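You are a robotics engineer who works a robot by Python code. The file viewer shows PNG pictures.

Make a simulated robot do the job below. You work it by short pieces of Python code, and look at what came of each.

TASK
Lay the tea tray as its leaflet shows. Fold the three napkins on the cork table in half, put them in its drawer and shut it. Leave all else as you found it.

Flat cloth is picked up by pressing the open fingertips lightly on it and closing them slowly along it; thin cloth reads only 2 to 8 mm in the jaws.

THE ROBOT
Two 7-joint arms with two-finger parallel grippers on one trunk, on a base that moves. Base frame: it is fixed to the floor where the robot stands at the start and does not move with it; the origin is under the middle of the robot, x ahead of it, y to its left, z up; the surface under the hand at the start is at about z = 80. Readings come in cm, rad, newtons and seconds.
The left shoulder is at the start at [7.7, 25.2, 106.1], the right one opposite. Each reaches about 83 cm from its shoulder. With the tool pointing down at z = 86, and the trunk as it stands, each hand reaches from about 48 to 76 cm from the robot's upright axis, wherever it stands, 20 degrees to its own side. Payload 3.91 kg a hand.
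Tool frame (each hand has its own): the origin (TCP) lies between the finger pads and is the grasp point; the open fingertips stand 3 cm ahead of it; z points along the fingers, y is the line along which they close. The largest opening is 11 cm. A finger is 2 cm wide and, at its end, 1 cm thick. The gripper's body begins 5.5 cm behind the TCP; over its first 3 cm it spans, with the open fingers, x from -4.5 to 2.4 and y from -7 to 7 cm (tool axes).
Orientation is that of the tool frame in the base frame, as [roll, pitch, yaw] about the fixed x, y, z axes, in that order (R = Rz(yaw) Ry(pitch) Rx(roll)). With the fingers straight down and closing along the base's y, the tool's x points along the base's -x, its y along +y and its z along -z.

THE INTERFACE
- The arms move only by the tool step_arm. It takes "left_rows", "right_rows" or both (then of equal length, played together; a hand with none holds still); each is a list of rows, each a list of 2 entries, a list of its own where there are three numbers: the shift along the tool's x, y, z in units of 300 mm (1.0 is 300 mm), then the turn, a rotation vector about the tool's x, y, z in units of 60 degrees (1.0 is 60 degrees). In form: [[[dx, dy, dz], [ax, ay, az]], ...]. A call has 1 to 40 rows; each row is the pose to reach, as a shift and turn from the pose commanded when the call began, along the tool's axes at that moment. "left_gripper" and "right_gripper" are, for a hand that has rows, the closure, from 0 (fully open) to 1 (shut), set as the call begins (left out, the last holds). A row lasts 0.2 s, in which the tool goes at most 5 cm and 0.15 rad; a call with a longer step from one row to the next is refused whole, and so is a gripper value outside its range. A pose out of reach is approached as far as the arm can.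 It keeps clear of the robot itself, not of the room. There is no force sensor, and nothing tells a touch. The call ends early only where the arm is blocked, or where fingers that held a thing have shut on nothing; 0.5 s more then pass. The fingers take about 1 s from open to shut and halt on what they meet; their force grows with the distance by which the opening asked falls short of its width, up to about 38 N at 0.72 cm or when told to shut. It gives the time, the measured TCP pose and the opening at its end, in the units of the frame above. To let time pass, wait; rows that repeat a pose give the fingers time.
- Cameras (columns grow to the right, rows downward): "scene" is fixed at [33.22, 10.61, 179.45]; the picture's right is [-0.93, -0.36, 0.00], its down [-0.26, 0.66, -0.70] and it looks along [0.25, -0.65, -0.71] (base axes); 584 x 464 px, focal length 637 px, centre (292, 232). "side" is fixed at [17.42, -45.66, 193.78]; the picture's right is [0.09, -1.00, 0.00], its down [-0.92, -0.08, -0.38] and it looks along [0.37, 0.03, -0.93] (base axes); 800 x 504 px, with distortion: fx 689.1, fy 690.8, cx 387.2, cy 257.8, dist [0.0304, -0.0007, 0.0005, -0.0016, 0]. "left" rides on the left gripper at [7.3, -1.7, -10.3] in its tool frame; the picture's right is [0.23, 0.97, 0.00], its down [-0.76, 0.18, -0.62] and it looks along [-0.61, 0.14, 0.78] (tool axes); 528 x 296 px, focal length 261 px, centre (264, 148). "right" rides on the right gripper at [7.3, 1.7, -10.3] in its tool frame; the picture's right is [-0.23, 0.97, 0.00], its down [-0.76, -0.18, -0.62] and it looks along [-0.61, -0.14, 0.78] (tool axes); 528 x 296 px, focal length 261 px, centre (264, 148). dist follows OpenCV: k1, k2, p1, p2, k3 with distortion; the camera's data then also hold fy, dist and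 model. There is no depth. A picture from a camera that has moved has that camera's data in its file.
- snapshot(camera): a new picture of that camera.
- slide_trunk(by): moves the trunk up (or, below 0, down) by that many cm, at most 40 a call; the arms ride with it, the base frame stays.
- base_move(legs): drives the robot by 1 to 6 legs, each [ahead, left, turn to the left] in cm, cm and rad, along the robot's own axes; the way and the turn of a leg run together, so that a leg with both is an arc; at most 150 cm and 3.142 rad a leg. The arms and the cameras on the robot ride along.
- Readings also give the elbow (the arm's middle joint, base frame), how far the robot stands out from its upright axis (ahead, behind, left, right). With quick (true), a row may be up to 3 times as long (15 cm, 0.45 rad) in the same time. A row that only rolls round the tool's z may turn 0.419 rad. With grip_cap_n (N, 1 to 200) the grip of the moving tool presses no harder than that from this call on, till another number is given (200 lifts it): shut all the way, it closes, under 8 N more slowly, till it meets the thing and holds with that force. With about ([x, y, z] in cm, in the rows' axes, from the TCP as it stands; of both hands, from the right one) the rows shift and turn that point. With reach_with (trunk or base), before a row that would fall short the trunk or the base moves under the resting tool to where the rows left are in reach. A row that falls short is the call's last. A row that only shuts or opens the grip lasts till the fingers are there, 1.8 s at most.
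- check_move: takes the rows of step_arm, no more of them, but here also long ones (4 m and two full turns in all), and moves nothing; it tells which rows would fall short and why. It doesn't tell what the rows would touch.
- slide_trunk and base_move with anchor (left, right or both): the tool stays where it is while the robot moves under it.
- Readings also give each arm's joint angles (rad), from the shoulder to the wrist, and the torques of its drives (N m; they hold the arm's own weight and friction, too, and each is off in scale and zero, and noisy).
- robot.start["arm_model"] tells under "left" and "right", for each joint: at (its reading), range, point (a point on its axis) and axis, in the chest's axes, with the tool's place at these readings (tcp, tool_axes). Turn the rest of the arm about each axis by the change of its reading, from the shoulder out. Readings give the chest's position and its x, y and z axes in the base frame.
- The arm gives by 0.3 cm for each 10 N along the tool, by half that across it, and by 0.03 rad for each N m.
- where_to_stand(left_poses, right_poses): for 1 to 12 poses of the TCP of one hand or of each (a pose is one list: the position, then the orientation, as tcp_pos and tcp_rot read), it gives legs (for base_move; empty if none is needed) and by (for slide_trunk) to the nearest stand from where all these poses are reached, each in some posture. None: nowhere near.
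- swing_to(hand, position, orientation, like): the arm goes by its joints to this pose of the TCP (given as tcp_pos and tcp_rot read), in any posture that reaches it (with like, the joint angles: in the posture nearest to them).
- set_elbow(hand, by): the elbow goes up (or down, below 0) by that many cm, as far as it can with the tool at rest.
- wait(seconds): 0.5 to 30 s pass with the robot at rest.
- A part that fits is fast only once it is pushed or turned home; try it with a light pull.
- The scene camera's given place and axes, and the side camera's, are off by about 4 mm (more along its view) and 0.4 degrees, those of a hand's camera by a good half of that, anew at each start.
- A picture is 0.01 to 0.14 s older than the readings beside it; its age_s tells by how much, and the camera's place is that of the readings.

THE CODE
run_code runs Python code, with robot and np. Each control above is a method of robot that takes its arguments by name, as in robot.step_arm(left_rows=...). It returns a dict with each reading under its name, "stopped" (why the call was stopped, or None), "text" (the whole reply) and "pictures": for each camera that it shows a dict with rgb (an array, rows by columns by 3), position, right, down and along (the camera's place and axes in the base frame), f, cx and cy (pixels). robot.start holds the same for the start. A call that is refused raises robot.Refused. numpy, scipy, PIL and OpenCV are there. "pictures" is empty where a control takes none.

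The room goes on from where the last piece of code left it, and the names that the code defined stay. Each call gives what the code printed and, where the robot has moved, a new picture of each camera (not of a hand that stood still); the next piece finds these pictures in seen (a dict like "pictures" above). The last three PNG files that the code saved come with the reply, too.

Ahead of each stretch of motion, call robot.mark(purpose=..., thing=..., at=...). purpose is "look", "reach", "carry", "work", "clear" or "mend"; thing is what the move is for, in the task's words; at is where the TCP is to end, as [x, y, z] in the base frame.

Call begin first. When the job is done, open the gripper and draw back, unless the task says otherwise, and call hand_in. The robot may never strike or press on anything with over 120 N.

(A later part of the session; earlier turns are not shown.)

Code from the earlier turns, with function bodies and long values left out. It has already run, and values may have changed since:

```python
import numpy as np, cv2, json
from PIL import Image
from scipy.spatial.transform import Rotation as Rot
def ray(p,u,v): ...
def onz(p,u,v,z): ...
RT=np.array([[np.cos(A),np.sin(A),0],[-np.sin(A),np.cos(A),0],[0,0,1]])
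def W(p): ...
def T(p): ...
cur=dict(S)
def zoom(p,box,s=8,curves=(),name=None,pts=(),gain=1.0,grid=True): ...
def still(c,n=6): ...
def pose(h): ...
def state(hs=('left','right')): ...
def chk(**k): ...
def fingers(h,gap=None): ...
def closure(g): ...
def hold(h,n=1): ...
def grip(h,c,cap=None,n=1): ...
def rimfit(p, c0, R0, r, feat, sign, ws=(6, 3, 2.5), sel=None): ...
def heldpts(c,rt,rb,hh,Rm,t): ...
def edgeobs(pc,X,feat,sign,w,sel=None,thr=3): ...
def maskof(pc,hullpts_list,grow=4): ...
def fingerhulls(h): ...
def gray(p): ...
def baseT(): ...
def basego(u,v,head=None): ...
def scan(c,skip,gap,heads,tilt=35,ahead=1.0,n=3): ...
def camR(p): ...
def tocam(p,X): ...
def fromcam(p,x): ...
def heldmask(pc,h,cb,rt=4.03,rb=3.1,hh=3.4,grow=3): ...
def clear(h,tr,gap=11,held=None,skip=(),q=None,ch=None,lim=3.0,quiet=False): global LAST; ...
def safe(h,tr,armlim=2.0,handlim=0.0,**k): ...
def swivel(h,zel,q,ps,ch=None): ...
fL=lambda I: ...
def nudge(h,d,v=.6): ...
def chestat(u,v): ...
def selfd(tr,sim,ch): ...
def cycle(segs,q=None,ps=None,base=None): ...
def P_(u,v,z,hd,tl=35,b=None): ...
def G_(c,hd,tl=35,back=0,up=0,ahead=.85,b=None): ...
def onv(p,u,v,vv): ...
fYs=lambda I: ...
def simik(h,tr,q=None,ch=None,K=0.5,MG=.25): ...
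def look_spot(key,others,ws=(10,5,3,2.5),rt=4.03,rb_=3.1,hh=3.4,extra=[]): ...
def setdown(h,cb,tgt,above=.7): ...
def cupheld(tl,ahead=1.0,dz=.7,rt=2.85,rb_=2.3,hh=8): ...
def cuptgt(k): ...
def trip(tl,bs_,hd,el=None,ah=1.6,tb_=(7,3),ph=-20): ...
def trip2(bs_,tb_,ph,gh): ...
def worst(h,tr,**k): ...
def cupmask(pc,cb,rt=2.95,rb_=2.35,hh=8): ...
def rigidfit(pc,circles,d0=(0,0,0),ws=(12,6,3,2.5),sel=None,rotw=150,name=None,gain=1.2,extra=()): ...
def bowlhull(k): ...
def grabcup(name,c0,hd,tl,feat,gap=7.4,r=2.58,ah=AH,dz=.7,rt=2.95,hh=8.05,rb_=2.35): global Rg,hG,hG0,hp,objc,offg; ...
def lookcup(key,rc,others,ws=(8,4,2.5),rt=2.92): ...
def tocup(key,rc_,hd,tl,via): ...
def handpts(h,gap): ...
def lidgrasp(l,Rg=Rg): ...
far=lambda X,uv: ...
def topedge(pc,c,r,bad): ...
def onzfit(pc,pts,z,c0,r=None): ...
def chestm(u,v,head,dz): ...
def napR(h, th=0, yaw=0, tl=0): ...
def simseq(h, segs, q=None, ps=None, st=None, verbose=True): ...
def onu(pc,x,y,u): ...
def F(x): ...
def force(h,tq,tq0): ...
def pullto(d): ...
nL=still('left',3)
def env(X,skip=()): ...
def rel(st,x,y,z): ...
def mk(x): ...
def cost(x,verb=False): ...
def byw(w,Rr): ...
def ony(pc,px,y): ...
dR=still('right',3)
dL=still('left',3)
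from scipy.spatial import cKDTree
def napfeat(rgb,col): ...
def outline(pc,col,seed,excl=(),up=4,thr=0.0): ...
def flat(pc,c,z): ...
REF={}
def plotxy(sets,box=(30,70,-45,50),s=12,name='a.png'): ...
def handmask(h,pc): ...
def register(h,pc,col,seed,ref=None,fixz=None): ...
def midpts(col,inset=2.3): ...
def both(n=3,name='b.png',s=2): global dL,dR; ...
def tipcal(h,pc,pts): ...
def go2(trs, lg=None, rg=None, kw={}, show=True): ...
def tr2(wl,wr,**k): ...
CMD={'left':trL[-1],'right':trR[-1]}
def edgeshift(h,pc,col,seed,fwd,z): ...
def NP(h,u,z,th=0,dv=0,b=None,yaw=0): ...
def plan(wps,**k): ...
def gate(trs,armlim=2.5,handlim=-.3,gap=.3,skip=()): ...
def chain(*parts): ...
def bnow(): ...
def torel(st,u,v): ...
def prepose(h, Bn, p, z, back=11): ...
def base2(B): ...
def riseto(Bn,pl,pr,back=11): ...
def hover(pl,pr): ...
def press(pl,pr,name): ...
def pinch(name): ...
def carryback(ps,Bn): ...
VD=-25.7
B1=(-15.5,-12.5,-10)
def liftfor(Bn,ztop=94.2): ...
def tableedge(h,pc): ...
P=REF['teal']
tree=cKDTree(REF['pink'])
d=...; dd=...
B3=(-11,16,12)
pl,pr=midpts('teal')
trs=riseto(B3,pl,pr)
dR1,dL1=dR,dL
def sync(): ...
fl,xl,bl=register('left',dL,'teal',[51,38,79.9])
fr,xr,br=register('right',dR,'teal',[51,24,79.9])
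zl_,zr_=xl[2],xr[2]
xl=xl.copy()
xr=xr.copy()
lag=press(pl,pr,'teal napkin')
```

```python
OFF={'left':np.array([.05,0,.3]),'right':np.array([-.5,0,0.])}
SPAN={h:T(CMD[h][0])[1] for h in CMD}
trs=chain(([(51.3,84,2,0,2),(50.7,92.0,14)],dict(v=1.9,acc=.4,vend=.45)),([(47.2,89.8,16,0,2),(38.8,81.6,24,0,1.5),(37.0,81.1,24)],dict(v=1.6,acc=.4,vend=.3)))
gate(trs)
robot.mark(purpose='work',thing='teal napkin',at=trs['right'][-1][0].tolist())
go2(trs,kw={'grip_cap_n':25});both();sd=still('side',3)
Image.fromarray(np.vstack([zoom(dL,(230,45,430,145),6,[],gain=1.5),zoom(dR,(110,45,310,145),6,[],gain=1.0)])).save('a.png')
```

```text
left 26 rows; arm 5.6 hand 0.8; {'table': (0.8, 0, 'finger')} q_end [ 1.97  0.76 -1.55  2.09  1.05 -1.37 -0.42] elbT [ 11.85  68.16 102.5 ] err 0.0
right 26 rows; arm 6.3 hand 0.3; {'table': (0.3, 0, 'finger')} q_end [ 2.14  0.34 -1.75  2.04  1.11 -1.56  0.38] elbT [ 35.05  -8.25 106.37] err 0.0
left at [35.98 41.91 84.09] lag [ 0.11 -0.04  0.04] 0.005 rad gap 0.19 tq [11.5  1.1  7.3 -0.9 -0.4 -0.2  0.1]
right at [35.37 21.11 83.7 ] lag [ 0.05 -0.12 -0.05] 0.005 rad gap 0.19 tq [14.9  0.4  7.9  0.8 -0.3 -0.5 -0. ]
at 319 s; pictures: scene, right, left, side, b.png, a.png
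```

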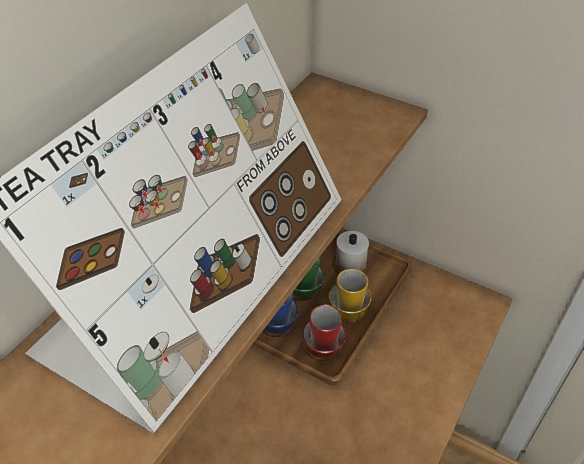

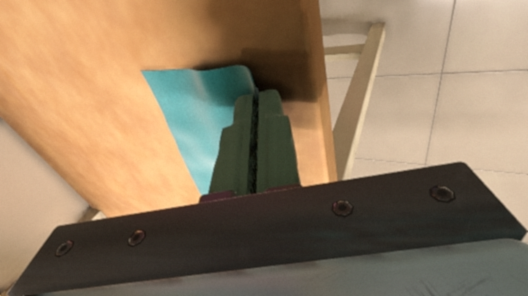

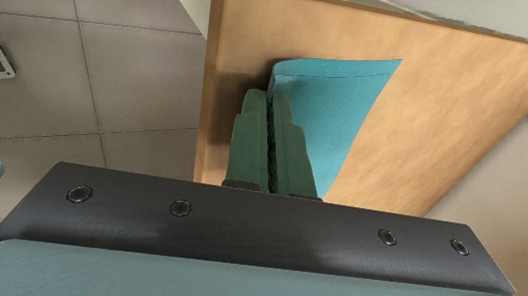

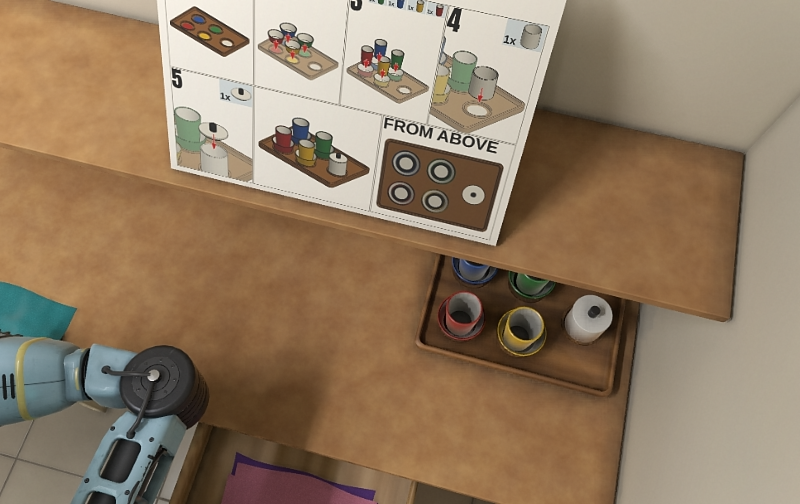

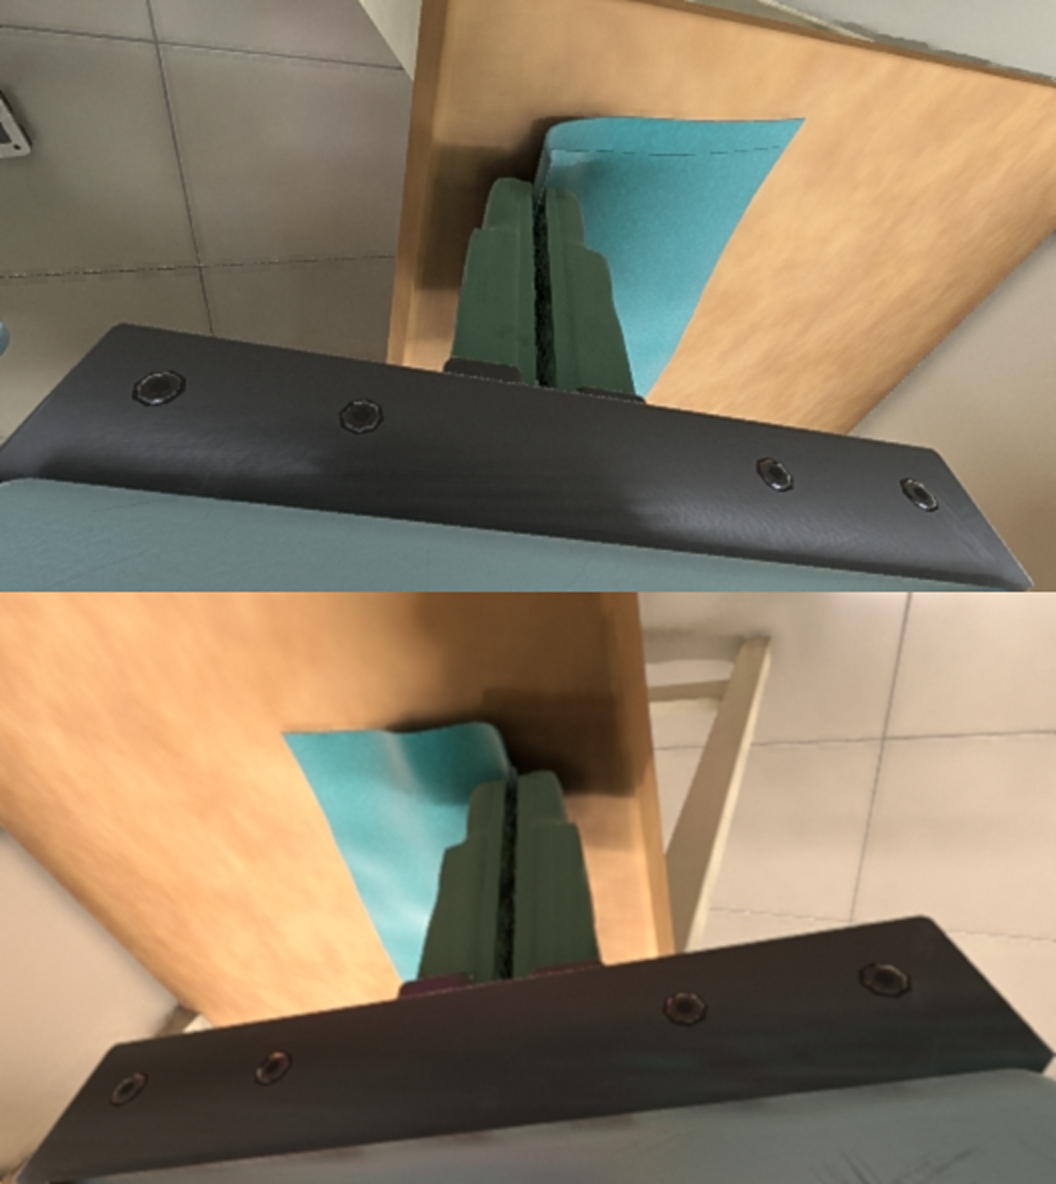

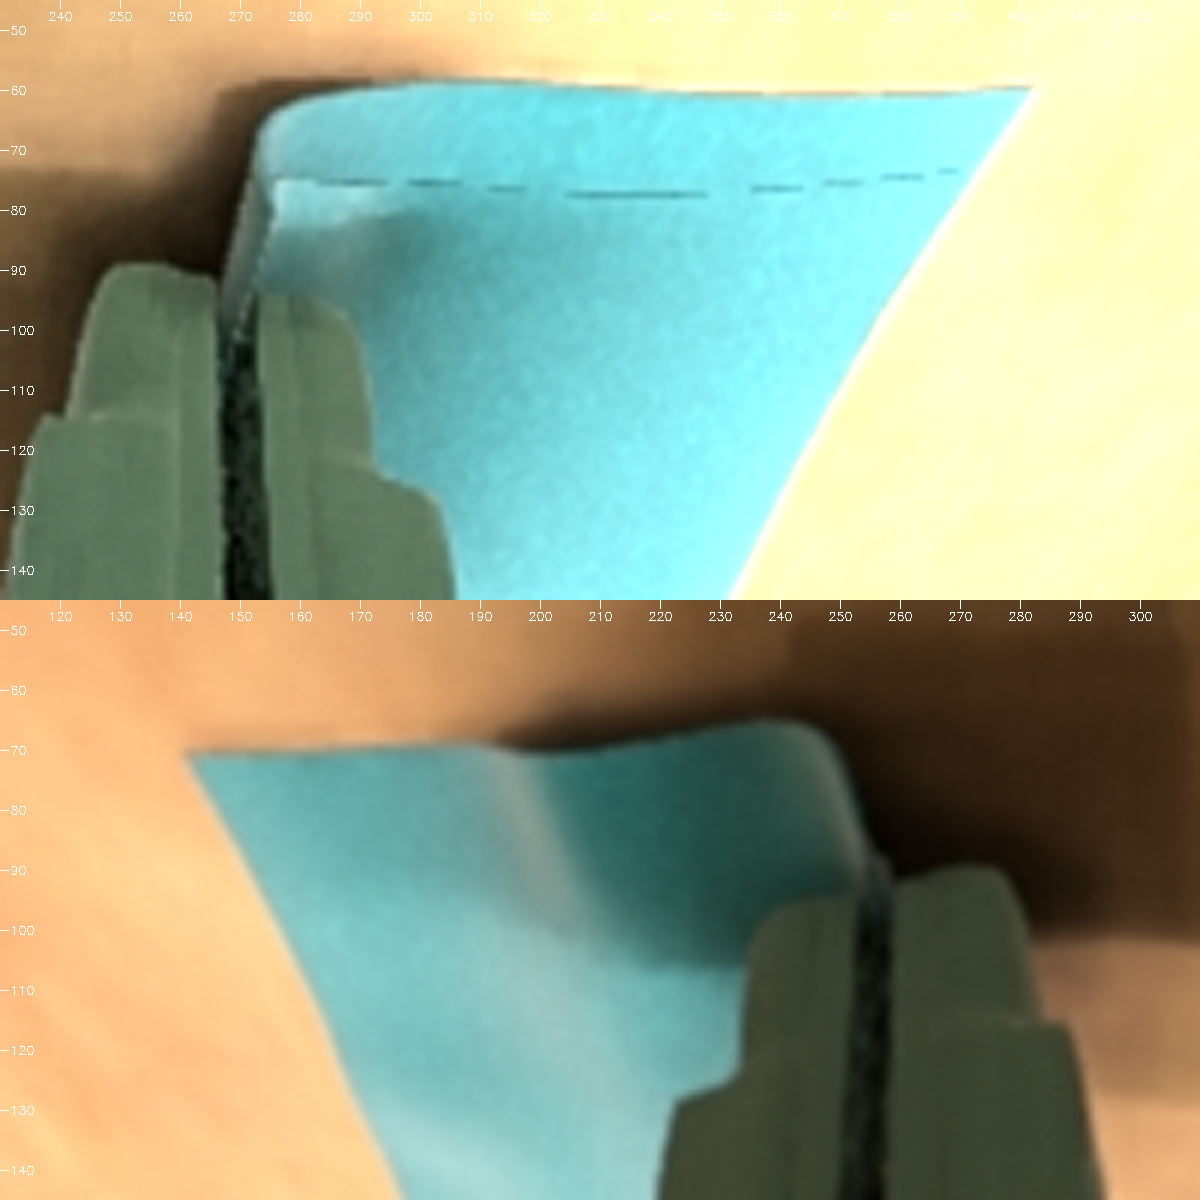

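```python
dR=still('right',8);dL=still('left',8);sd=still('side',8)
Image.fromarray(np.vstack([zoom(dL,(235,55,315,125),11,[],gain=1.7),zoom(dR,(215,55,295,125),11,[],gain=2.8)])).save('a.png')
zoom(sd,(0,265,110,355),9,[],name='c.png',gain=1.4)
print(T(onz(dL,402,59.5,80.1)),T(onz(dL,391,73.5,80.3)),T(onz(dR,141,70,80)),T(onz(sd,77,309,80)))
```

```text
[48.21 44.92 80.1 ] [47.59 43.91 80.3 ] [46.27 18.91 80.  ] [46.9  18.53 80.  ]
at 319 s; pictures: a.png, c.png
```

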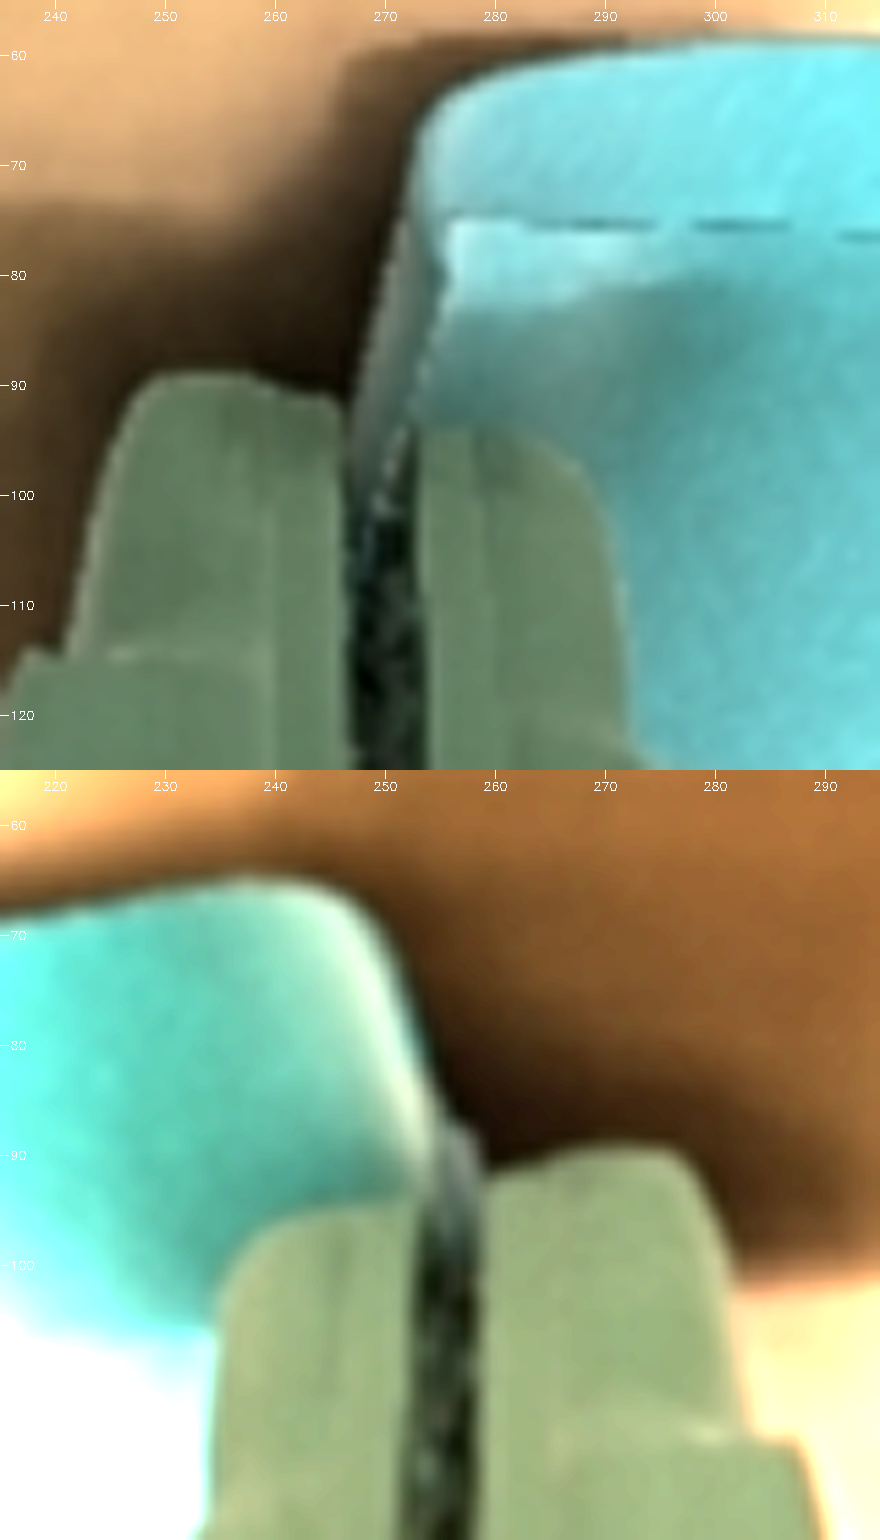

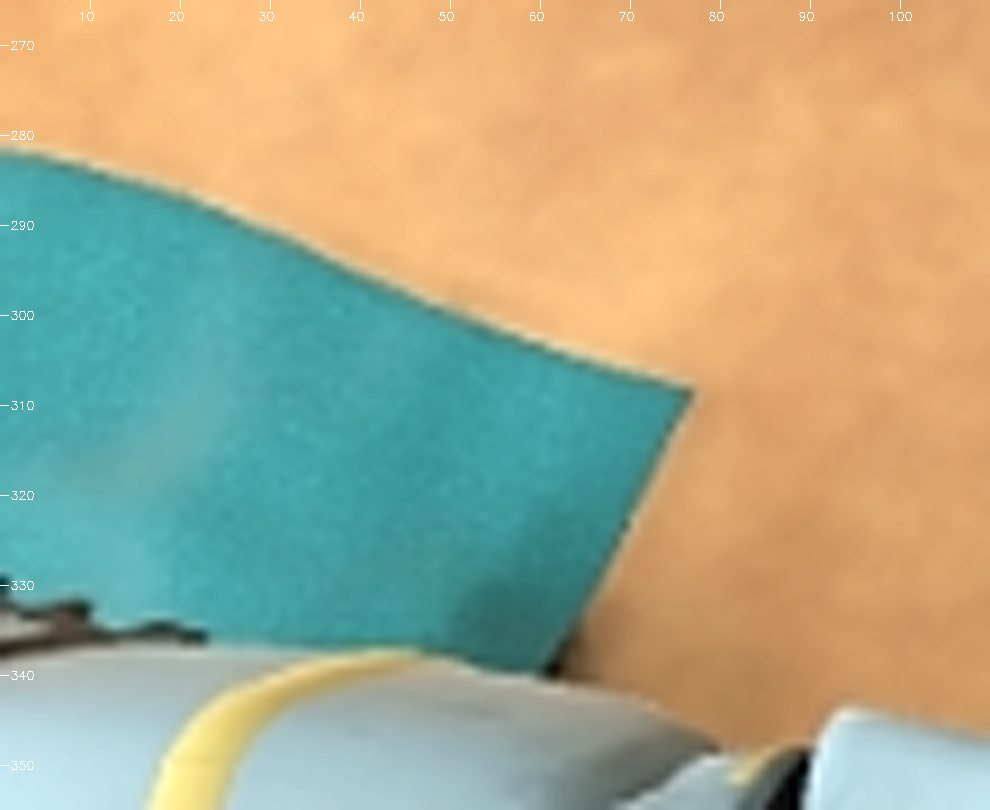

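```python
state();print({h:T(CMD[h][0]-pose(h)[0]) for h in CMD},SPAN,B1)
trs=liftfor(B1,93.6);gate(trs)
d=[np.linalg.norm((a[0]+2.9*a[1][:,2])-(b[0]+2.9*b[1][:,2])) for a,b in zip(trs['left'],trs['right'])];print(np.round(d,2))
assert max(d)<d[0]+.08 and min(d)>d[0]-.7
robot.mark(purpose='carry',thing='teal napkin',at=NP('right',19.5,72.0,10,VD-(SPAN['left']+SPAN['right'])/2)[0].tolist())
go2(trs);both(n=5)
Image.fromarray(np.hstack([zoom(dL,(205,0,315,130),6,[],gain=1.6),zoom(dR,(215,0,325,130),6,[],gain=1.6)])).save('a.png')
```

```text
left T [35.98 41.91 84.09] tilt 23.8 yaw(y-axis) -90.3 gap 0.19 q [ 1.95  0.76 -1.51  2.09  1.04 -1.39 -0.43] elbowT [ 11.94  68.06 101.79]
right T [35.37 21.11 83.7 ] tilt 23.7 yaw(y-axis) 89.9 gap 0.19 q [ 1.99  0.36 -1.6   2.04  1.02 -1.69  0.3 ] elbowT [ 34.81  -8.92 101.8 ]
baseT [-10.63  15.79] headT 12.2 chestT [ -5.2   17.38 107.54] bow 32.1 [-32.8, 18.6] [54.0, 31.0, 52.0, 40.0] t 319.3
{'left': array([-0.11,  0.04, -0.04]), 'right': array([-0.05,  0.12,  0.05])} {'left': np.float64(41.952694140508896), 'right': np.float64(21.23372986985821)} (-15.5, -12.5, -10)
left end [34.11 30.93 96.77]
right end [41.41 11.53 96.47]
left 14 rows; arm 10.8 hand 1.8; {'table': (1.8, 0, 'finger')} q_end [ 2.4   0.38 -1.6   1.85  1.69 -1.58  0.07] elbT [ 19.34  58.23 114.84] err 0.0
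right 14 rows; arm 10.6 hand 1.5; {'table': (1.5, 0, 'finger')} q_end [ 2.35  0.68 -1.58  1.91  1.66 -1.57 -0.52] elbT [ 32.13 -19.44 112.57] err 0.0
[20.73 20.73 20.73 20.72 20.63 20.47 20.36 20.33 20.35 20.42 20.51 20.6  20.68 20.73]
left at [34.17 30.85 96.86] lag [ 0.06 -0.09  0.09] 0.002 rad gap 0.19 tq [12.7  1.6  6.7 -2.7 -0.1 -0.7  0.1]
right at [41.37 11.47 96.54] lag [-0.04 -0.06  0.07] 0.005 rad gap 0.19 tq [15.6  0.9  7.8 -1.2 -0.6 -0.7 -0. ]
at 323 s; pictures: scene, right, left, side, b.png, a.png
```

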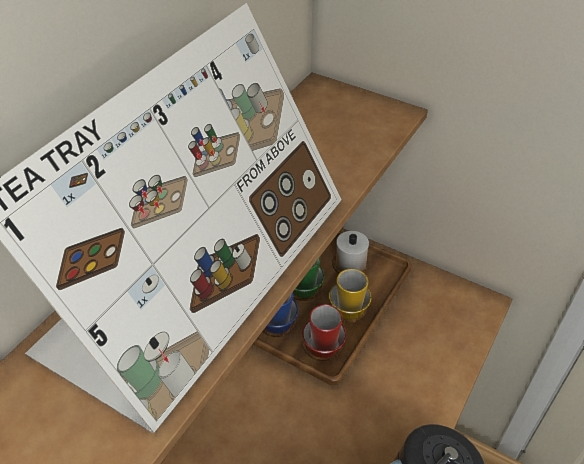

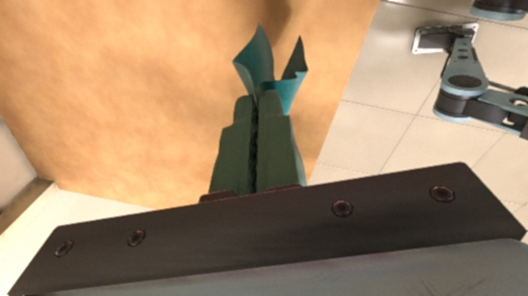

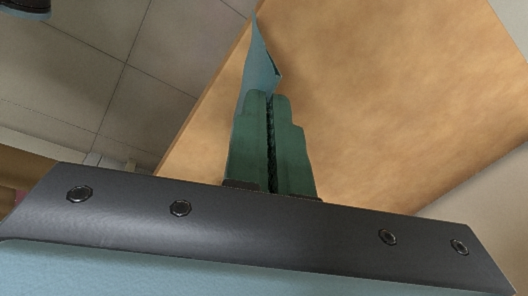

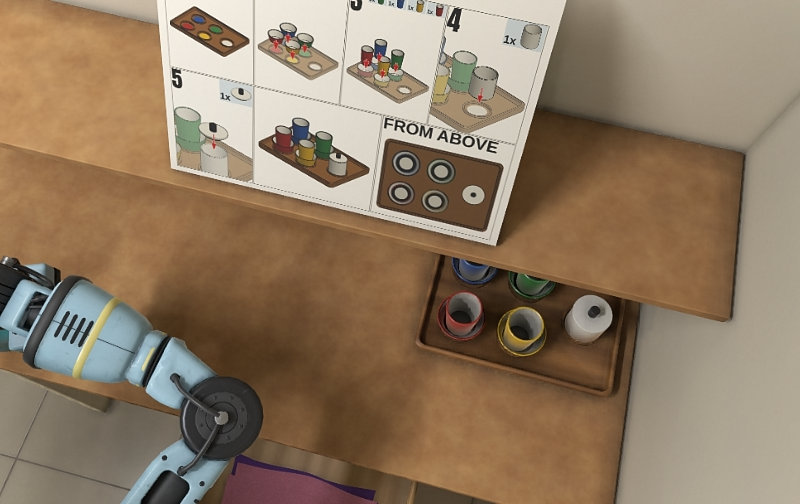

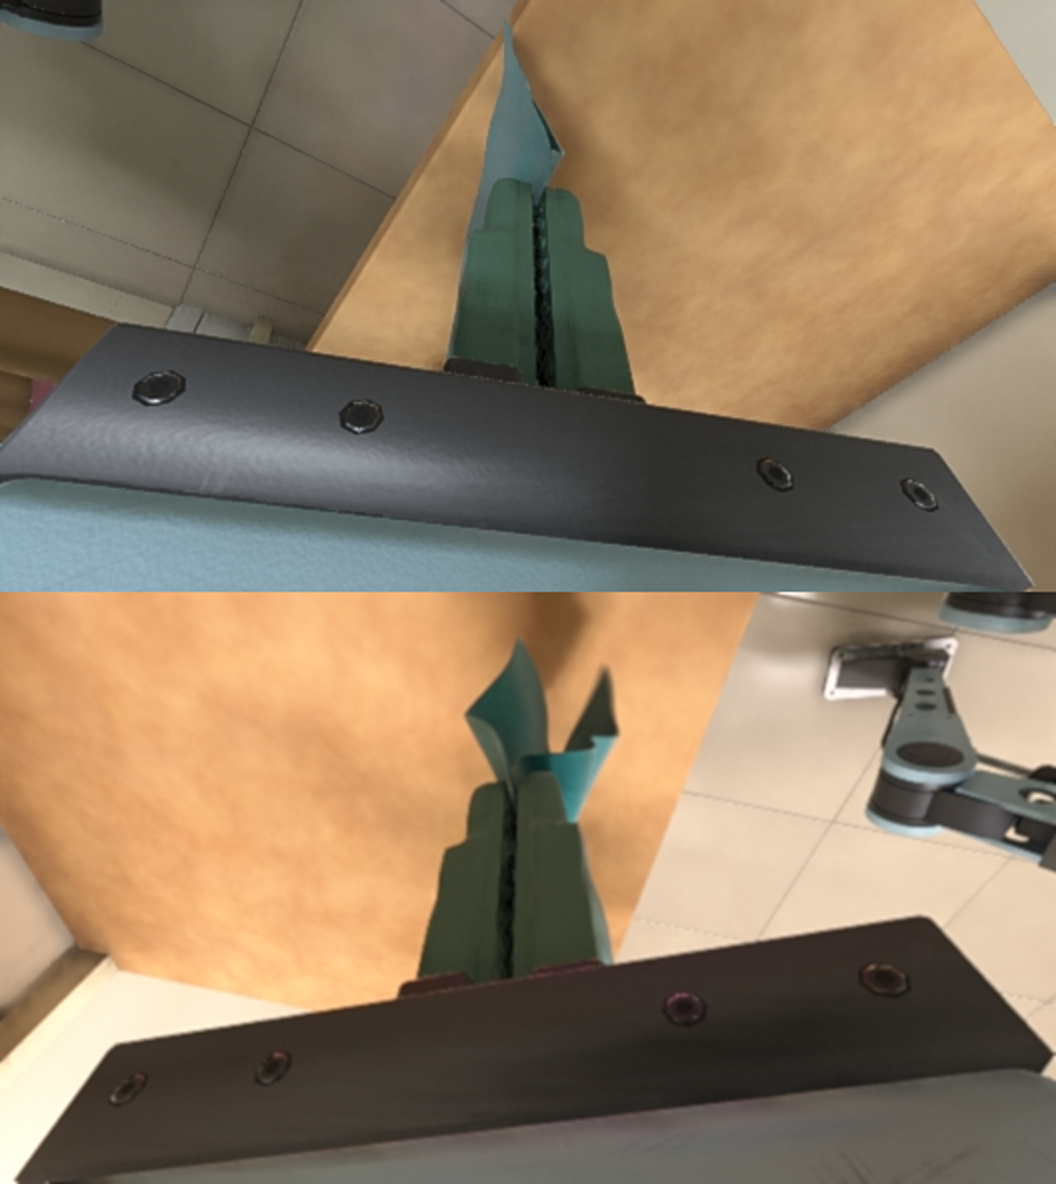

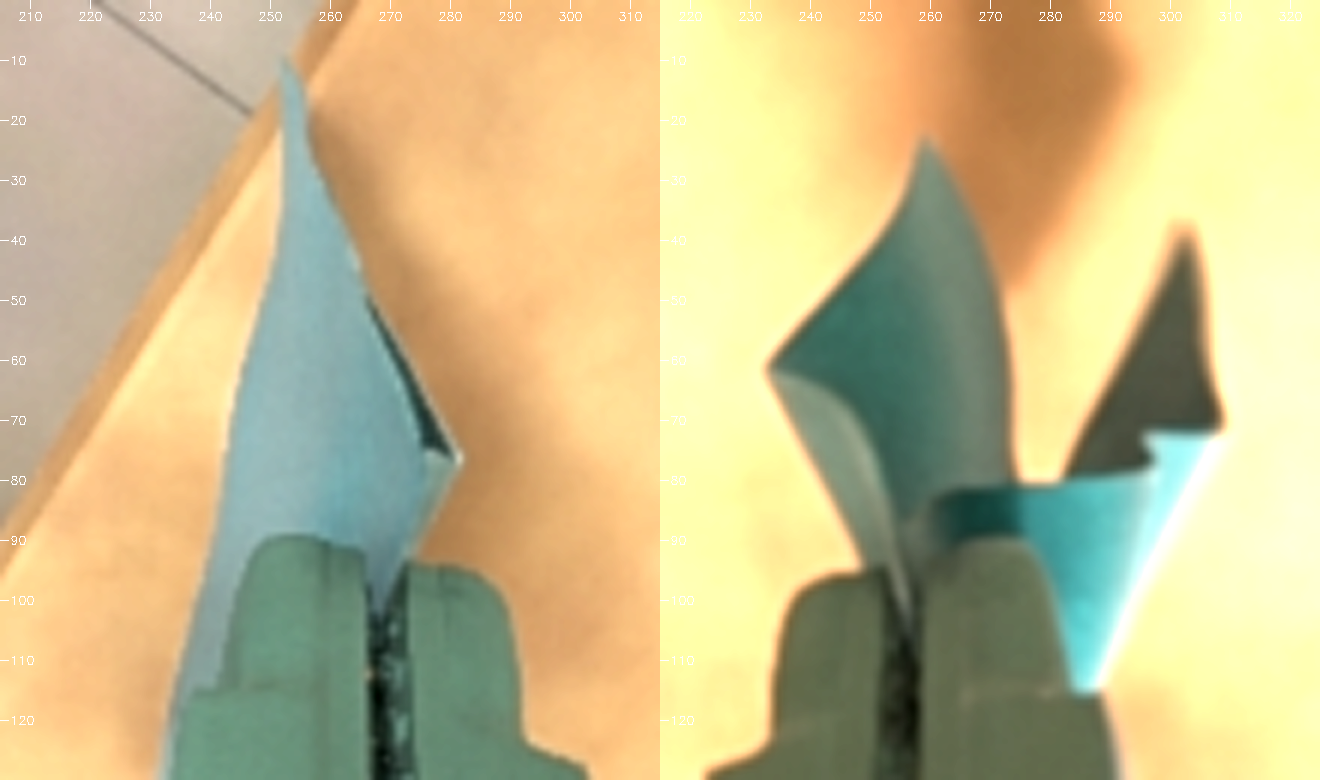

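```python
hangR0,hangL0=dR,dL
def tipped(ps,deg,z=2.3):
    p,Rm=ps;c=p+z*Rm[:,2];R2=Rm@Rot.from_euler('y',deg,degrees=True).as_matrix();return (c-z*R2[:,2],R2)
for dg in(12,-12):
    p,R2=tipped(CMD['right'],dg);print(dg,'outer side rises by',round(R2[2,0],2))
DG=12 if tipped(CMD['right'],12)[1][2,0]>0 else -12
trs={'right':[tipped(CMD['right'],DG*f) for f in(.12,.38,.68,.9,1)]}
gate(trs)
robot.mark(purpose='mend',thing='teal napkin',at=trs['right'][-1][0].tolist())
go2(trs);both(n=5)
Image.fromarray(np.hstack([zoom(hangR0,(215,0,325,130),6,[],gain=1.3),zoom(dR,(215,0,325,130),6,[],gain=1.3)])).save('a.png')
```

```text
12 outer side rises by 0.21
-12 outer side rises by -0.21
right 5 rows; arm 12.6 hand 13.4; {} q_end [ 2.47  0.56 -1.73  1.89  1.63 -1.64 -0.44] elbT [ 32.55 -15.81 115.91] err 0.0
right at [41.22 11.92 96.48] lag [-0.02 -0.06  0.06] 0.007 rad gap 0.22 tq [16.   1.7  7.5 -1.8 -0.6 -1.   0. ]
at 325 s; pictures: scene, right, side, b.png, a.png
```

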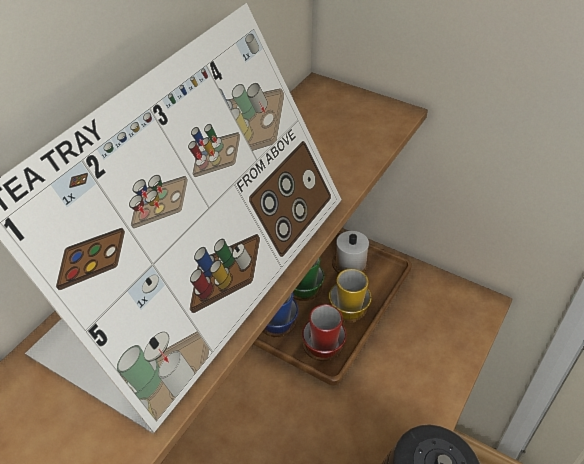

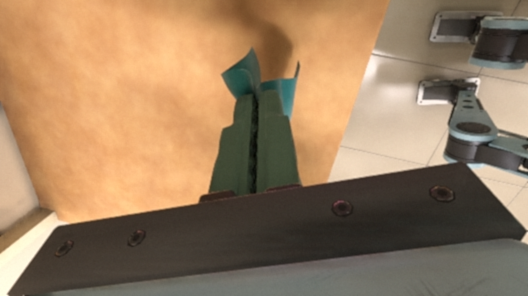

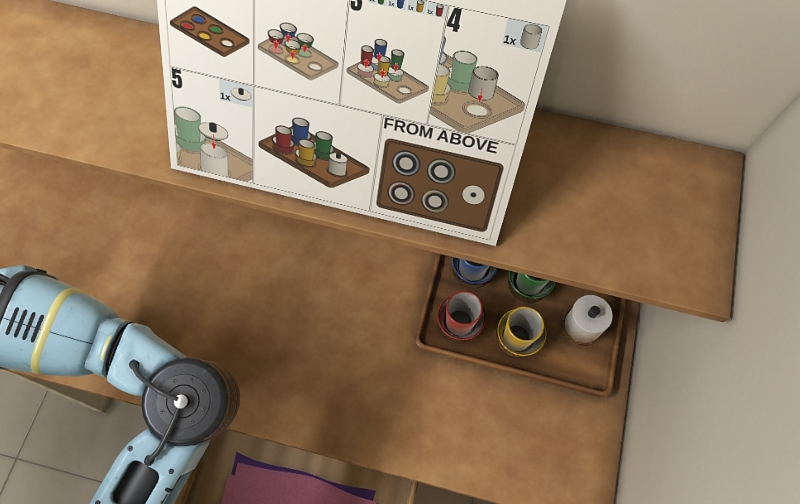

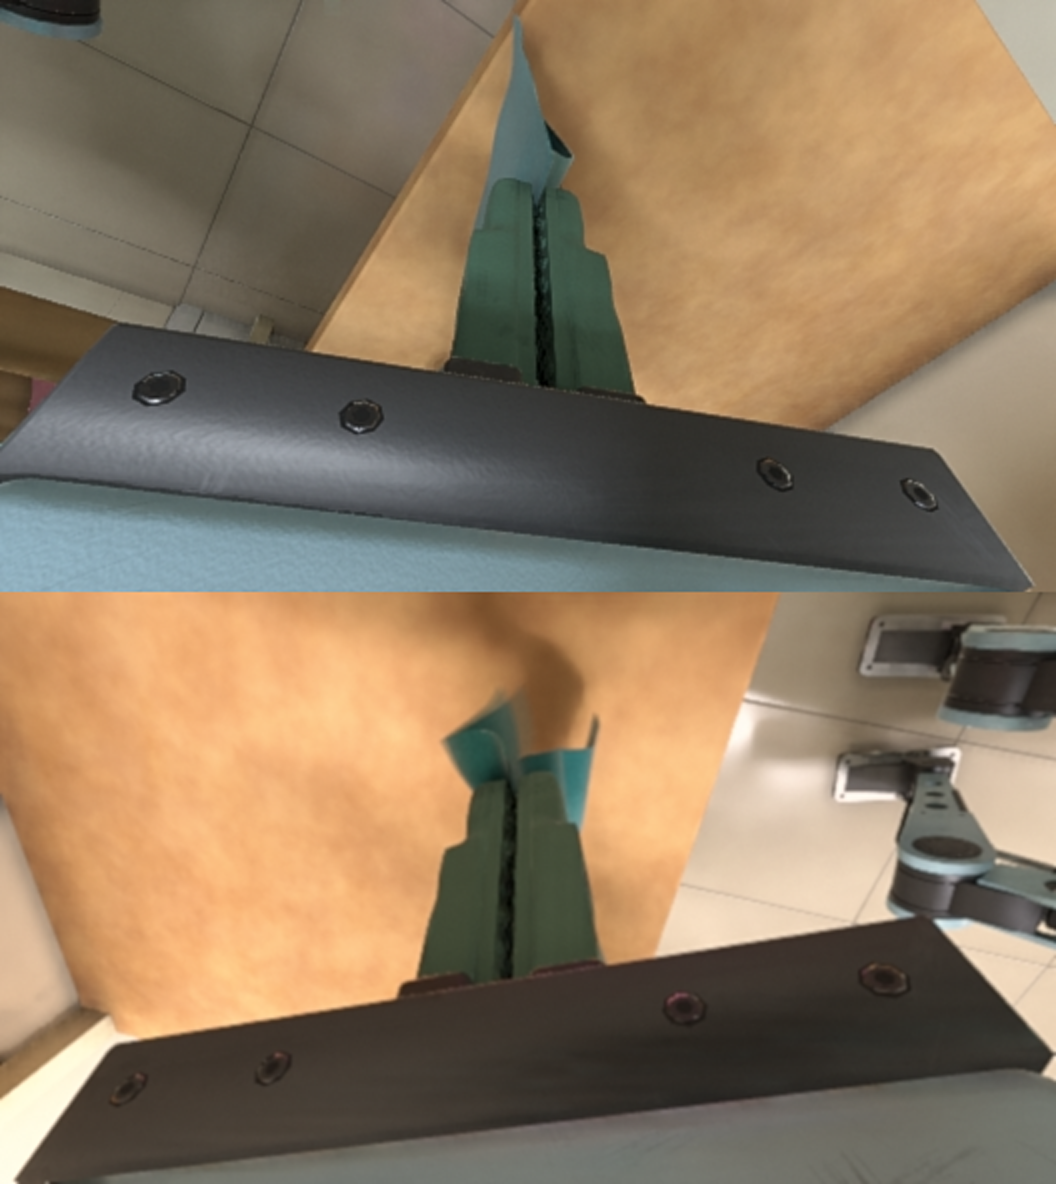

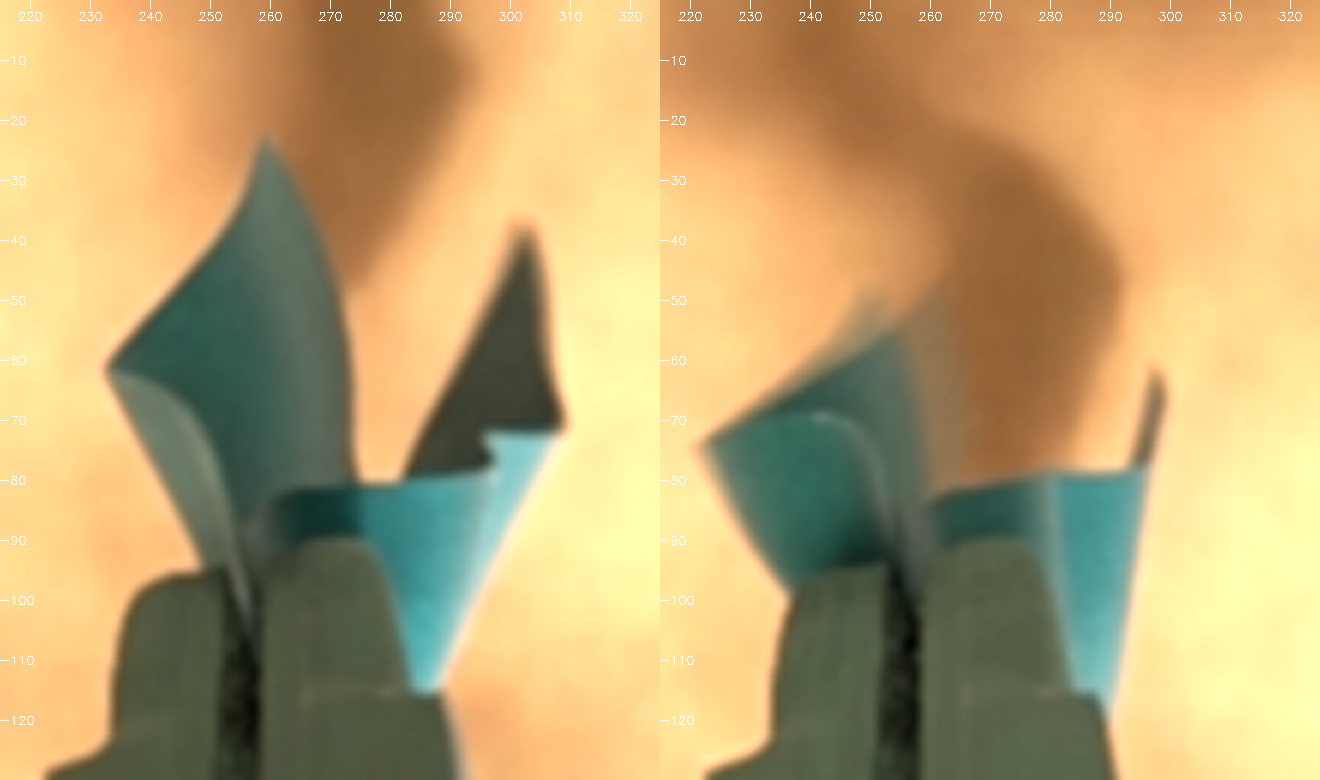

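```python
fr_=[robot.snapshot(camera='right') for _ in range(6)]
print([f['time'] for f in fr_])
Image.fromarray(np.vstack([np.hstack([zoom(f['pictures']['right'],(205,20,325,130),4,[],gain=1.3) for f in fr_[k:k+3]]) for k in(0,3)])).save('a.png')
Image.fromarray(zoom(still('left',3),(205,0,315,130),6,[],gain=1.6)).save('b.png')
```

```text
Traceback (most recent call last):
  File "code146", line 2, in <module>
    print([f['time'] for f in fr_])
           ~^^^^^^^^
KeyError: 'time'
at 326 s; pictures: none, as the robot has not moved
```

```python
fr_=[robot.snapshot(camera='right') for _ in range(6)]
Image.fromarray(np.vstack([np.hstack([zoom(f['pictures']['right'],(205,20,325,130),4,[],gain=1.3) for f in fr_[k:k+3]]) for k in(0,3)])).save('a.png')
Image.fromarray(zoom(still('left',3),(205,0,315,130),6,[],gain=1.6)).save('b.png')
```

```text
at 326 s; pictures: a.png, b.png
```

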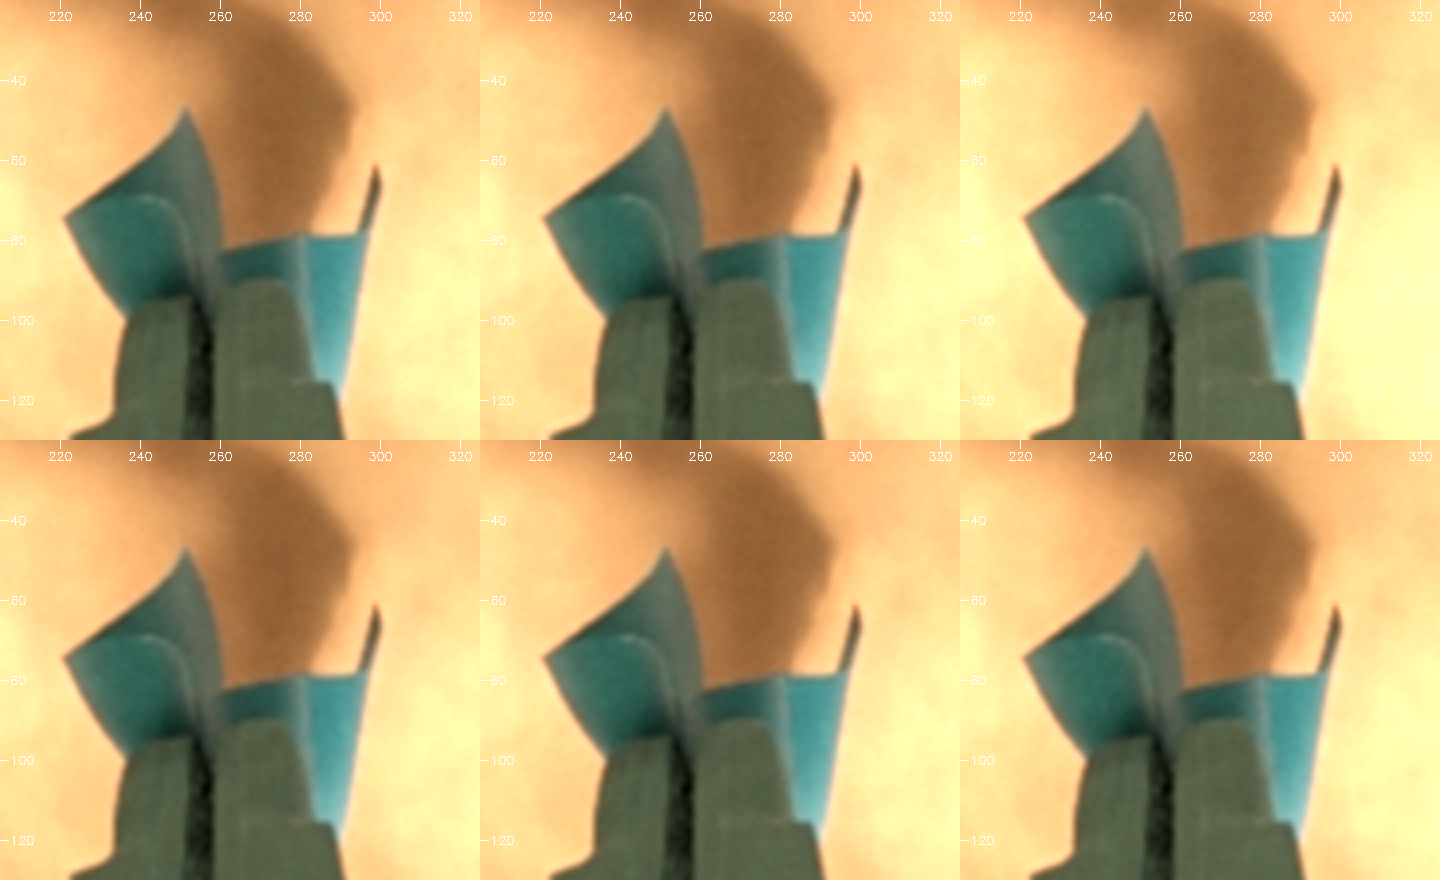

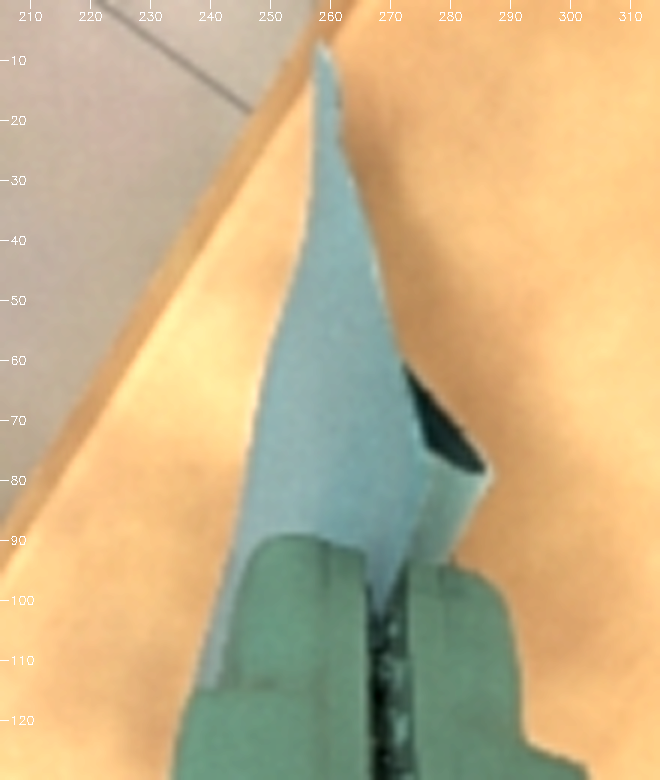

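```python
print('green bar near right wall',[ (np.round(T(onz(nL,*p,0))),onv(nL,*p,-74) if False else None) for p in[(40,100),(2,150)]])
o,d=ray(nL,20,125);o=RT.T@np.array(o);d=RT.T@d;print([np.round(o+d*(v-o[1])/d[1]) for v in(-40,-55,-75)])
B4=(-32,-12,-10);dv=VD-(SPAN['left']+SPAN['right'])/2
LAY=[([(15.6,90,3,dv,3),(16.3,83.5,0,dv)],dict(v=2.0,acc=.5,vend=.8)),([(16.3,82.0,0,dv,.7),(19.0,79.8,0,dv,2),(26.0,73.3,0,dv,1.5),(27.6,72.8,0,dv)],dict(v=1.5,acc=.4,vend=.3))]
for h in('left','right'):
    print(h);simseq(h,[('base',B4+(0,)),('down',[NP(h,*w) for w in LAY[0][0]],dict(gap=.3)),('lay',[NP(h,*w) for w in LAY[1][0]],dict(gap=3.6))])
```

```text
green bar near right wall [(array([-91., -93.,   0.]), None), (array([-144., -159.,    0.]), None)]
[array([-46., -40.,  52.]), array([-59., -55.,  43.]), array([-75., -75.,  30.])]
left
  base (-32, -12, -10, 0) hand at [ 15.52 -15.49  96.14]
  down     n6 arm 16.5 hand 7.4 self 6.3 err 0.0 J4 1.77..1.84 J6 -1.57..-1.47 [ 2.22  0.38 -1.68  1.77  1.63 -1.47 -0.01] [ 13.07  15.23 108.48]
  lay      n8 arm 5.2 hand 1.9 self 14.4 err 0.0 J4 1.22..1.77 J6 -1.46..-1.34 [ 2.03  0.25 -1.76  1.22  1.55 -1.34 -0.4 ] [ 13.12  10.94 102.18]
right
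  base (-32, -12, -10, 0) hand at [ 14.92 -35.63  95.8 ]
  down     n7 arm 9.9 hand 6.9 self 8.8 err 0.0 J4 1.79..1.89 J6 -1.58..-1.41 [ 2.3   0.61 -1.8   1.79  1.67 -1.41 -0.59] [ -3.54 -59.66 110.09]
  lay      n8 arm 5.4 hand 1.9 self 17.6 err 0.0 J4 1.14..1.79 J6 -1.39..-1.28 [ 2.07  0.32 -1.83  1.14  1.63 -1.29 -0.93] [  1.71 -51.44 103.18]
at 326 s; pictures: none, as the robot has not moved
```

```python
Image.fromarray(np.hstack([zoom(nL,(0,60,130,220),4,[],gain=1.3),zoom(dL1,(0,100,100,260),4,[],gain=1.5)])).save('a.png')
def line(pc,px):
    o,d=ray(pc,*px);o=RT.T@np.array(o);d=RT.T@d;return [np.round(o+d*(v-o[1])/d[1]).tolist() for v in(-30,-45,-60,-75)]
print('nL',line(nL,(40,103)),line(nL,(4,148)));print('dL1',line(dL1,(3,188)),line(dL1,(27,186)))
print('door frame foot',T(onz(nL,80,89,0)),T(onz(nL,240,119,0)))
for nm in['sc0','scN']: print(nm,[T(onz(globals()[nm],*p,0)) for p in[(583,300),(583,463),(500,463)]])
```

```text
nL [[-37.0, -30.0, 50.0], [-50.0, -45.0, 39.0], [-62.0, -60.0, 27.0], [-75.0, -75.0, 16.0]] [[-37.0, -30.0, 66.0], [-50.0, -45.0, 58.0], [-62.0, -60.0, 50.0], [-74.0, -75.0, 42.0]]
dL1 [[-15.0, -30.0, 65.0], [-45.0, -45.0, 47.0], [-74.0, -60.0, 29.0], [-104.0, -75.0, 11.0]] [[-9.0, -30.0, 66.0], [-36.0, -45.0, 48.0], [-62.0, -60.0, 30.0], [-89.0, -75.0, 12.0]]
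door frame foot [-65.22 -77.66   0.  ] [ 18.77 -76.13   0.  ]
sc0 [array([  14.02, -159.63,    0.  ]), array([ -0.05, -97.96,   0.  ]), array([ 20.75, -85.66,   0.  ])]
scN [array([  14.02, -159.63,    0.  ]), array([ -0.05, -97.96,   0.  ]), array([ 20.75, -85.66,   0.  ])]
at 326 s; pictures: a.png
```

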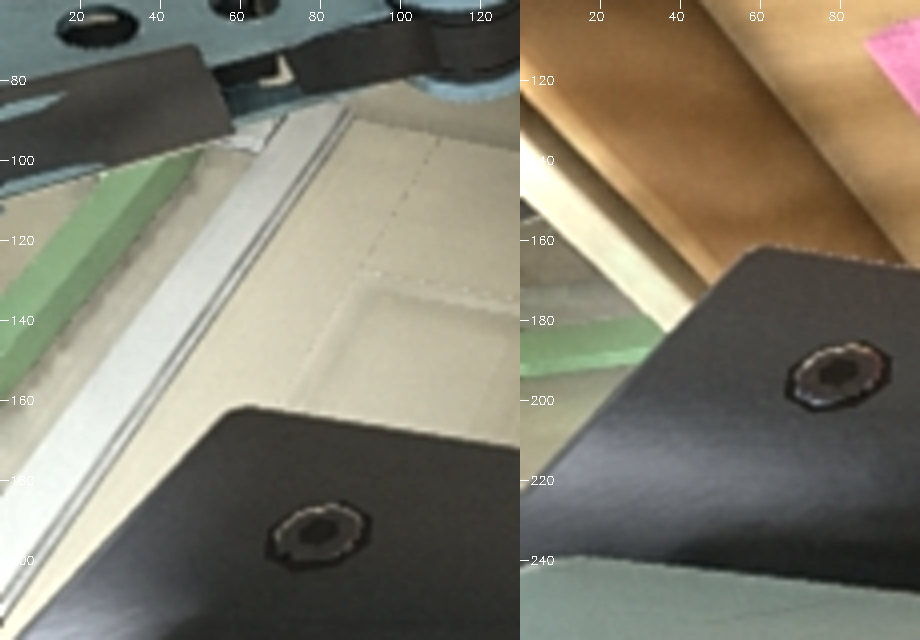

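```python
B4=(-31,-12,-10)
robot.mark(purpose='carry',thing='teal napkin',at=NP('right',27.6,72.8,0,dv)[0].tolist())
base2(B4);sync();both(n=4)
for h in CMD:
    t,Rm=pose(h);print(h,'tip',T(t+2.9*Rm[:,2]),cur[h+'_finger_gap'])
sc=still('scene',4);zoom(sc,(400,300,584,464),5,[],name='a.png',gain=1.4)
```

```text
left T [ 15.69 -14.19  96.83] tilt 7.9 yaw(y-axis) -89.4 gap 0.19 q [ 2.23  0.37 -1.42  1.85  1.58 -1.73  0.08] elbowT [ 12.81  16.33 110.59]
right T [ 15.24 -34.33  96.43] tilt 14.1 yaw(y-axis) 90.7 gap 0.19 q [ 2.3   0.57 -1.53  1.89  1.53 -1.78 -0.44] elbowT [ -2.23 -57.45 111.88]
baseT [-31.79 -11.24] headT -9.7 chestT [-25.95 -12.12 107.86] bow 31.9 [-33.1, 18.3] [55.0, 31.0, 41.0, 47.0] t 328.6
None took 4.1
left cmd-meas [-0.32  0.37 -0.06]
right cmd-meas [-0.3   0.27 -0.01]
left tip [ 16.09 -14.2   93.96] 0.19
right tip [ 15.65 -34.91  93.62] 0.19
at 330 s; pictures: scene, right, left, side, b.png, a.png
```

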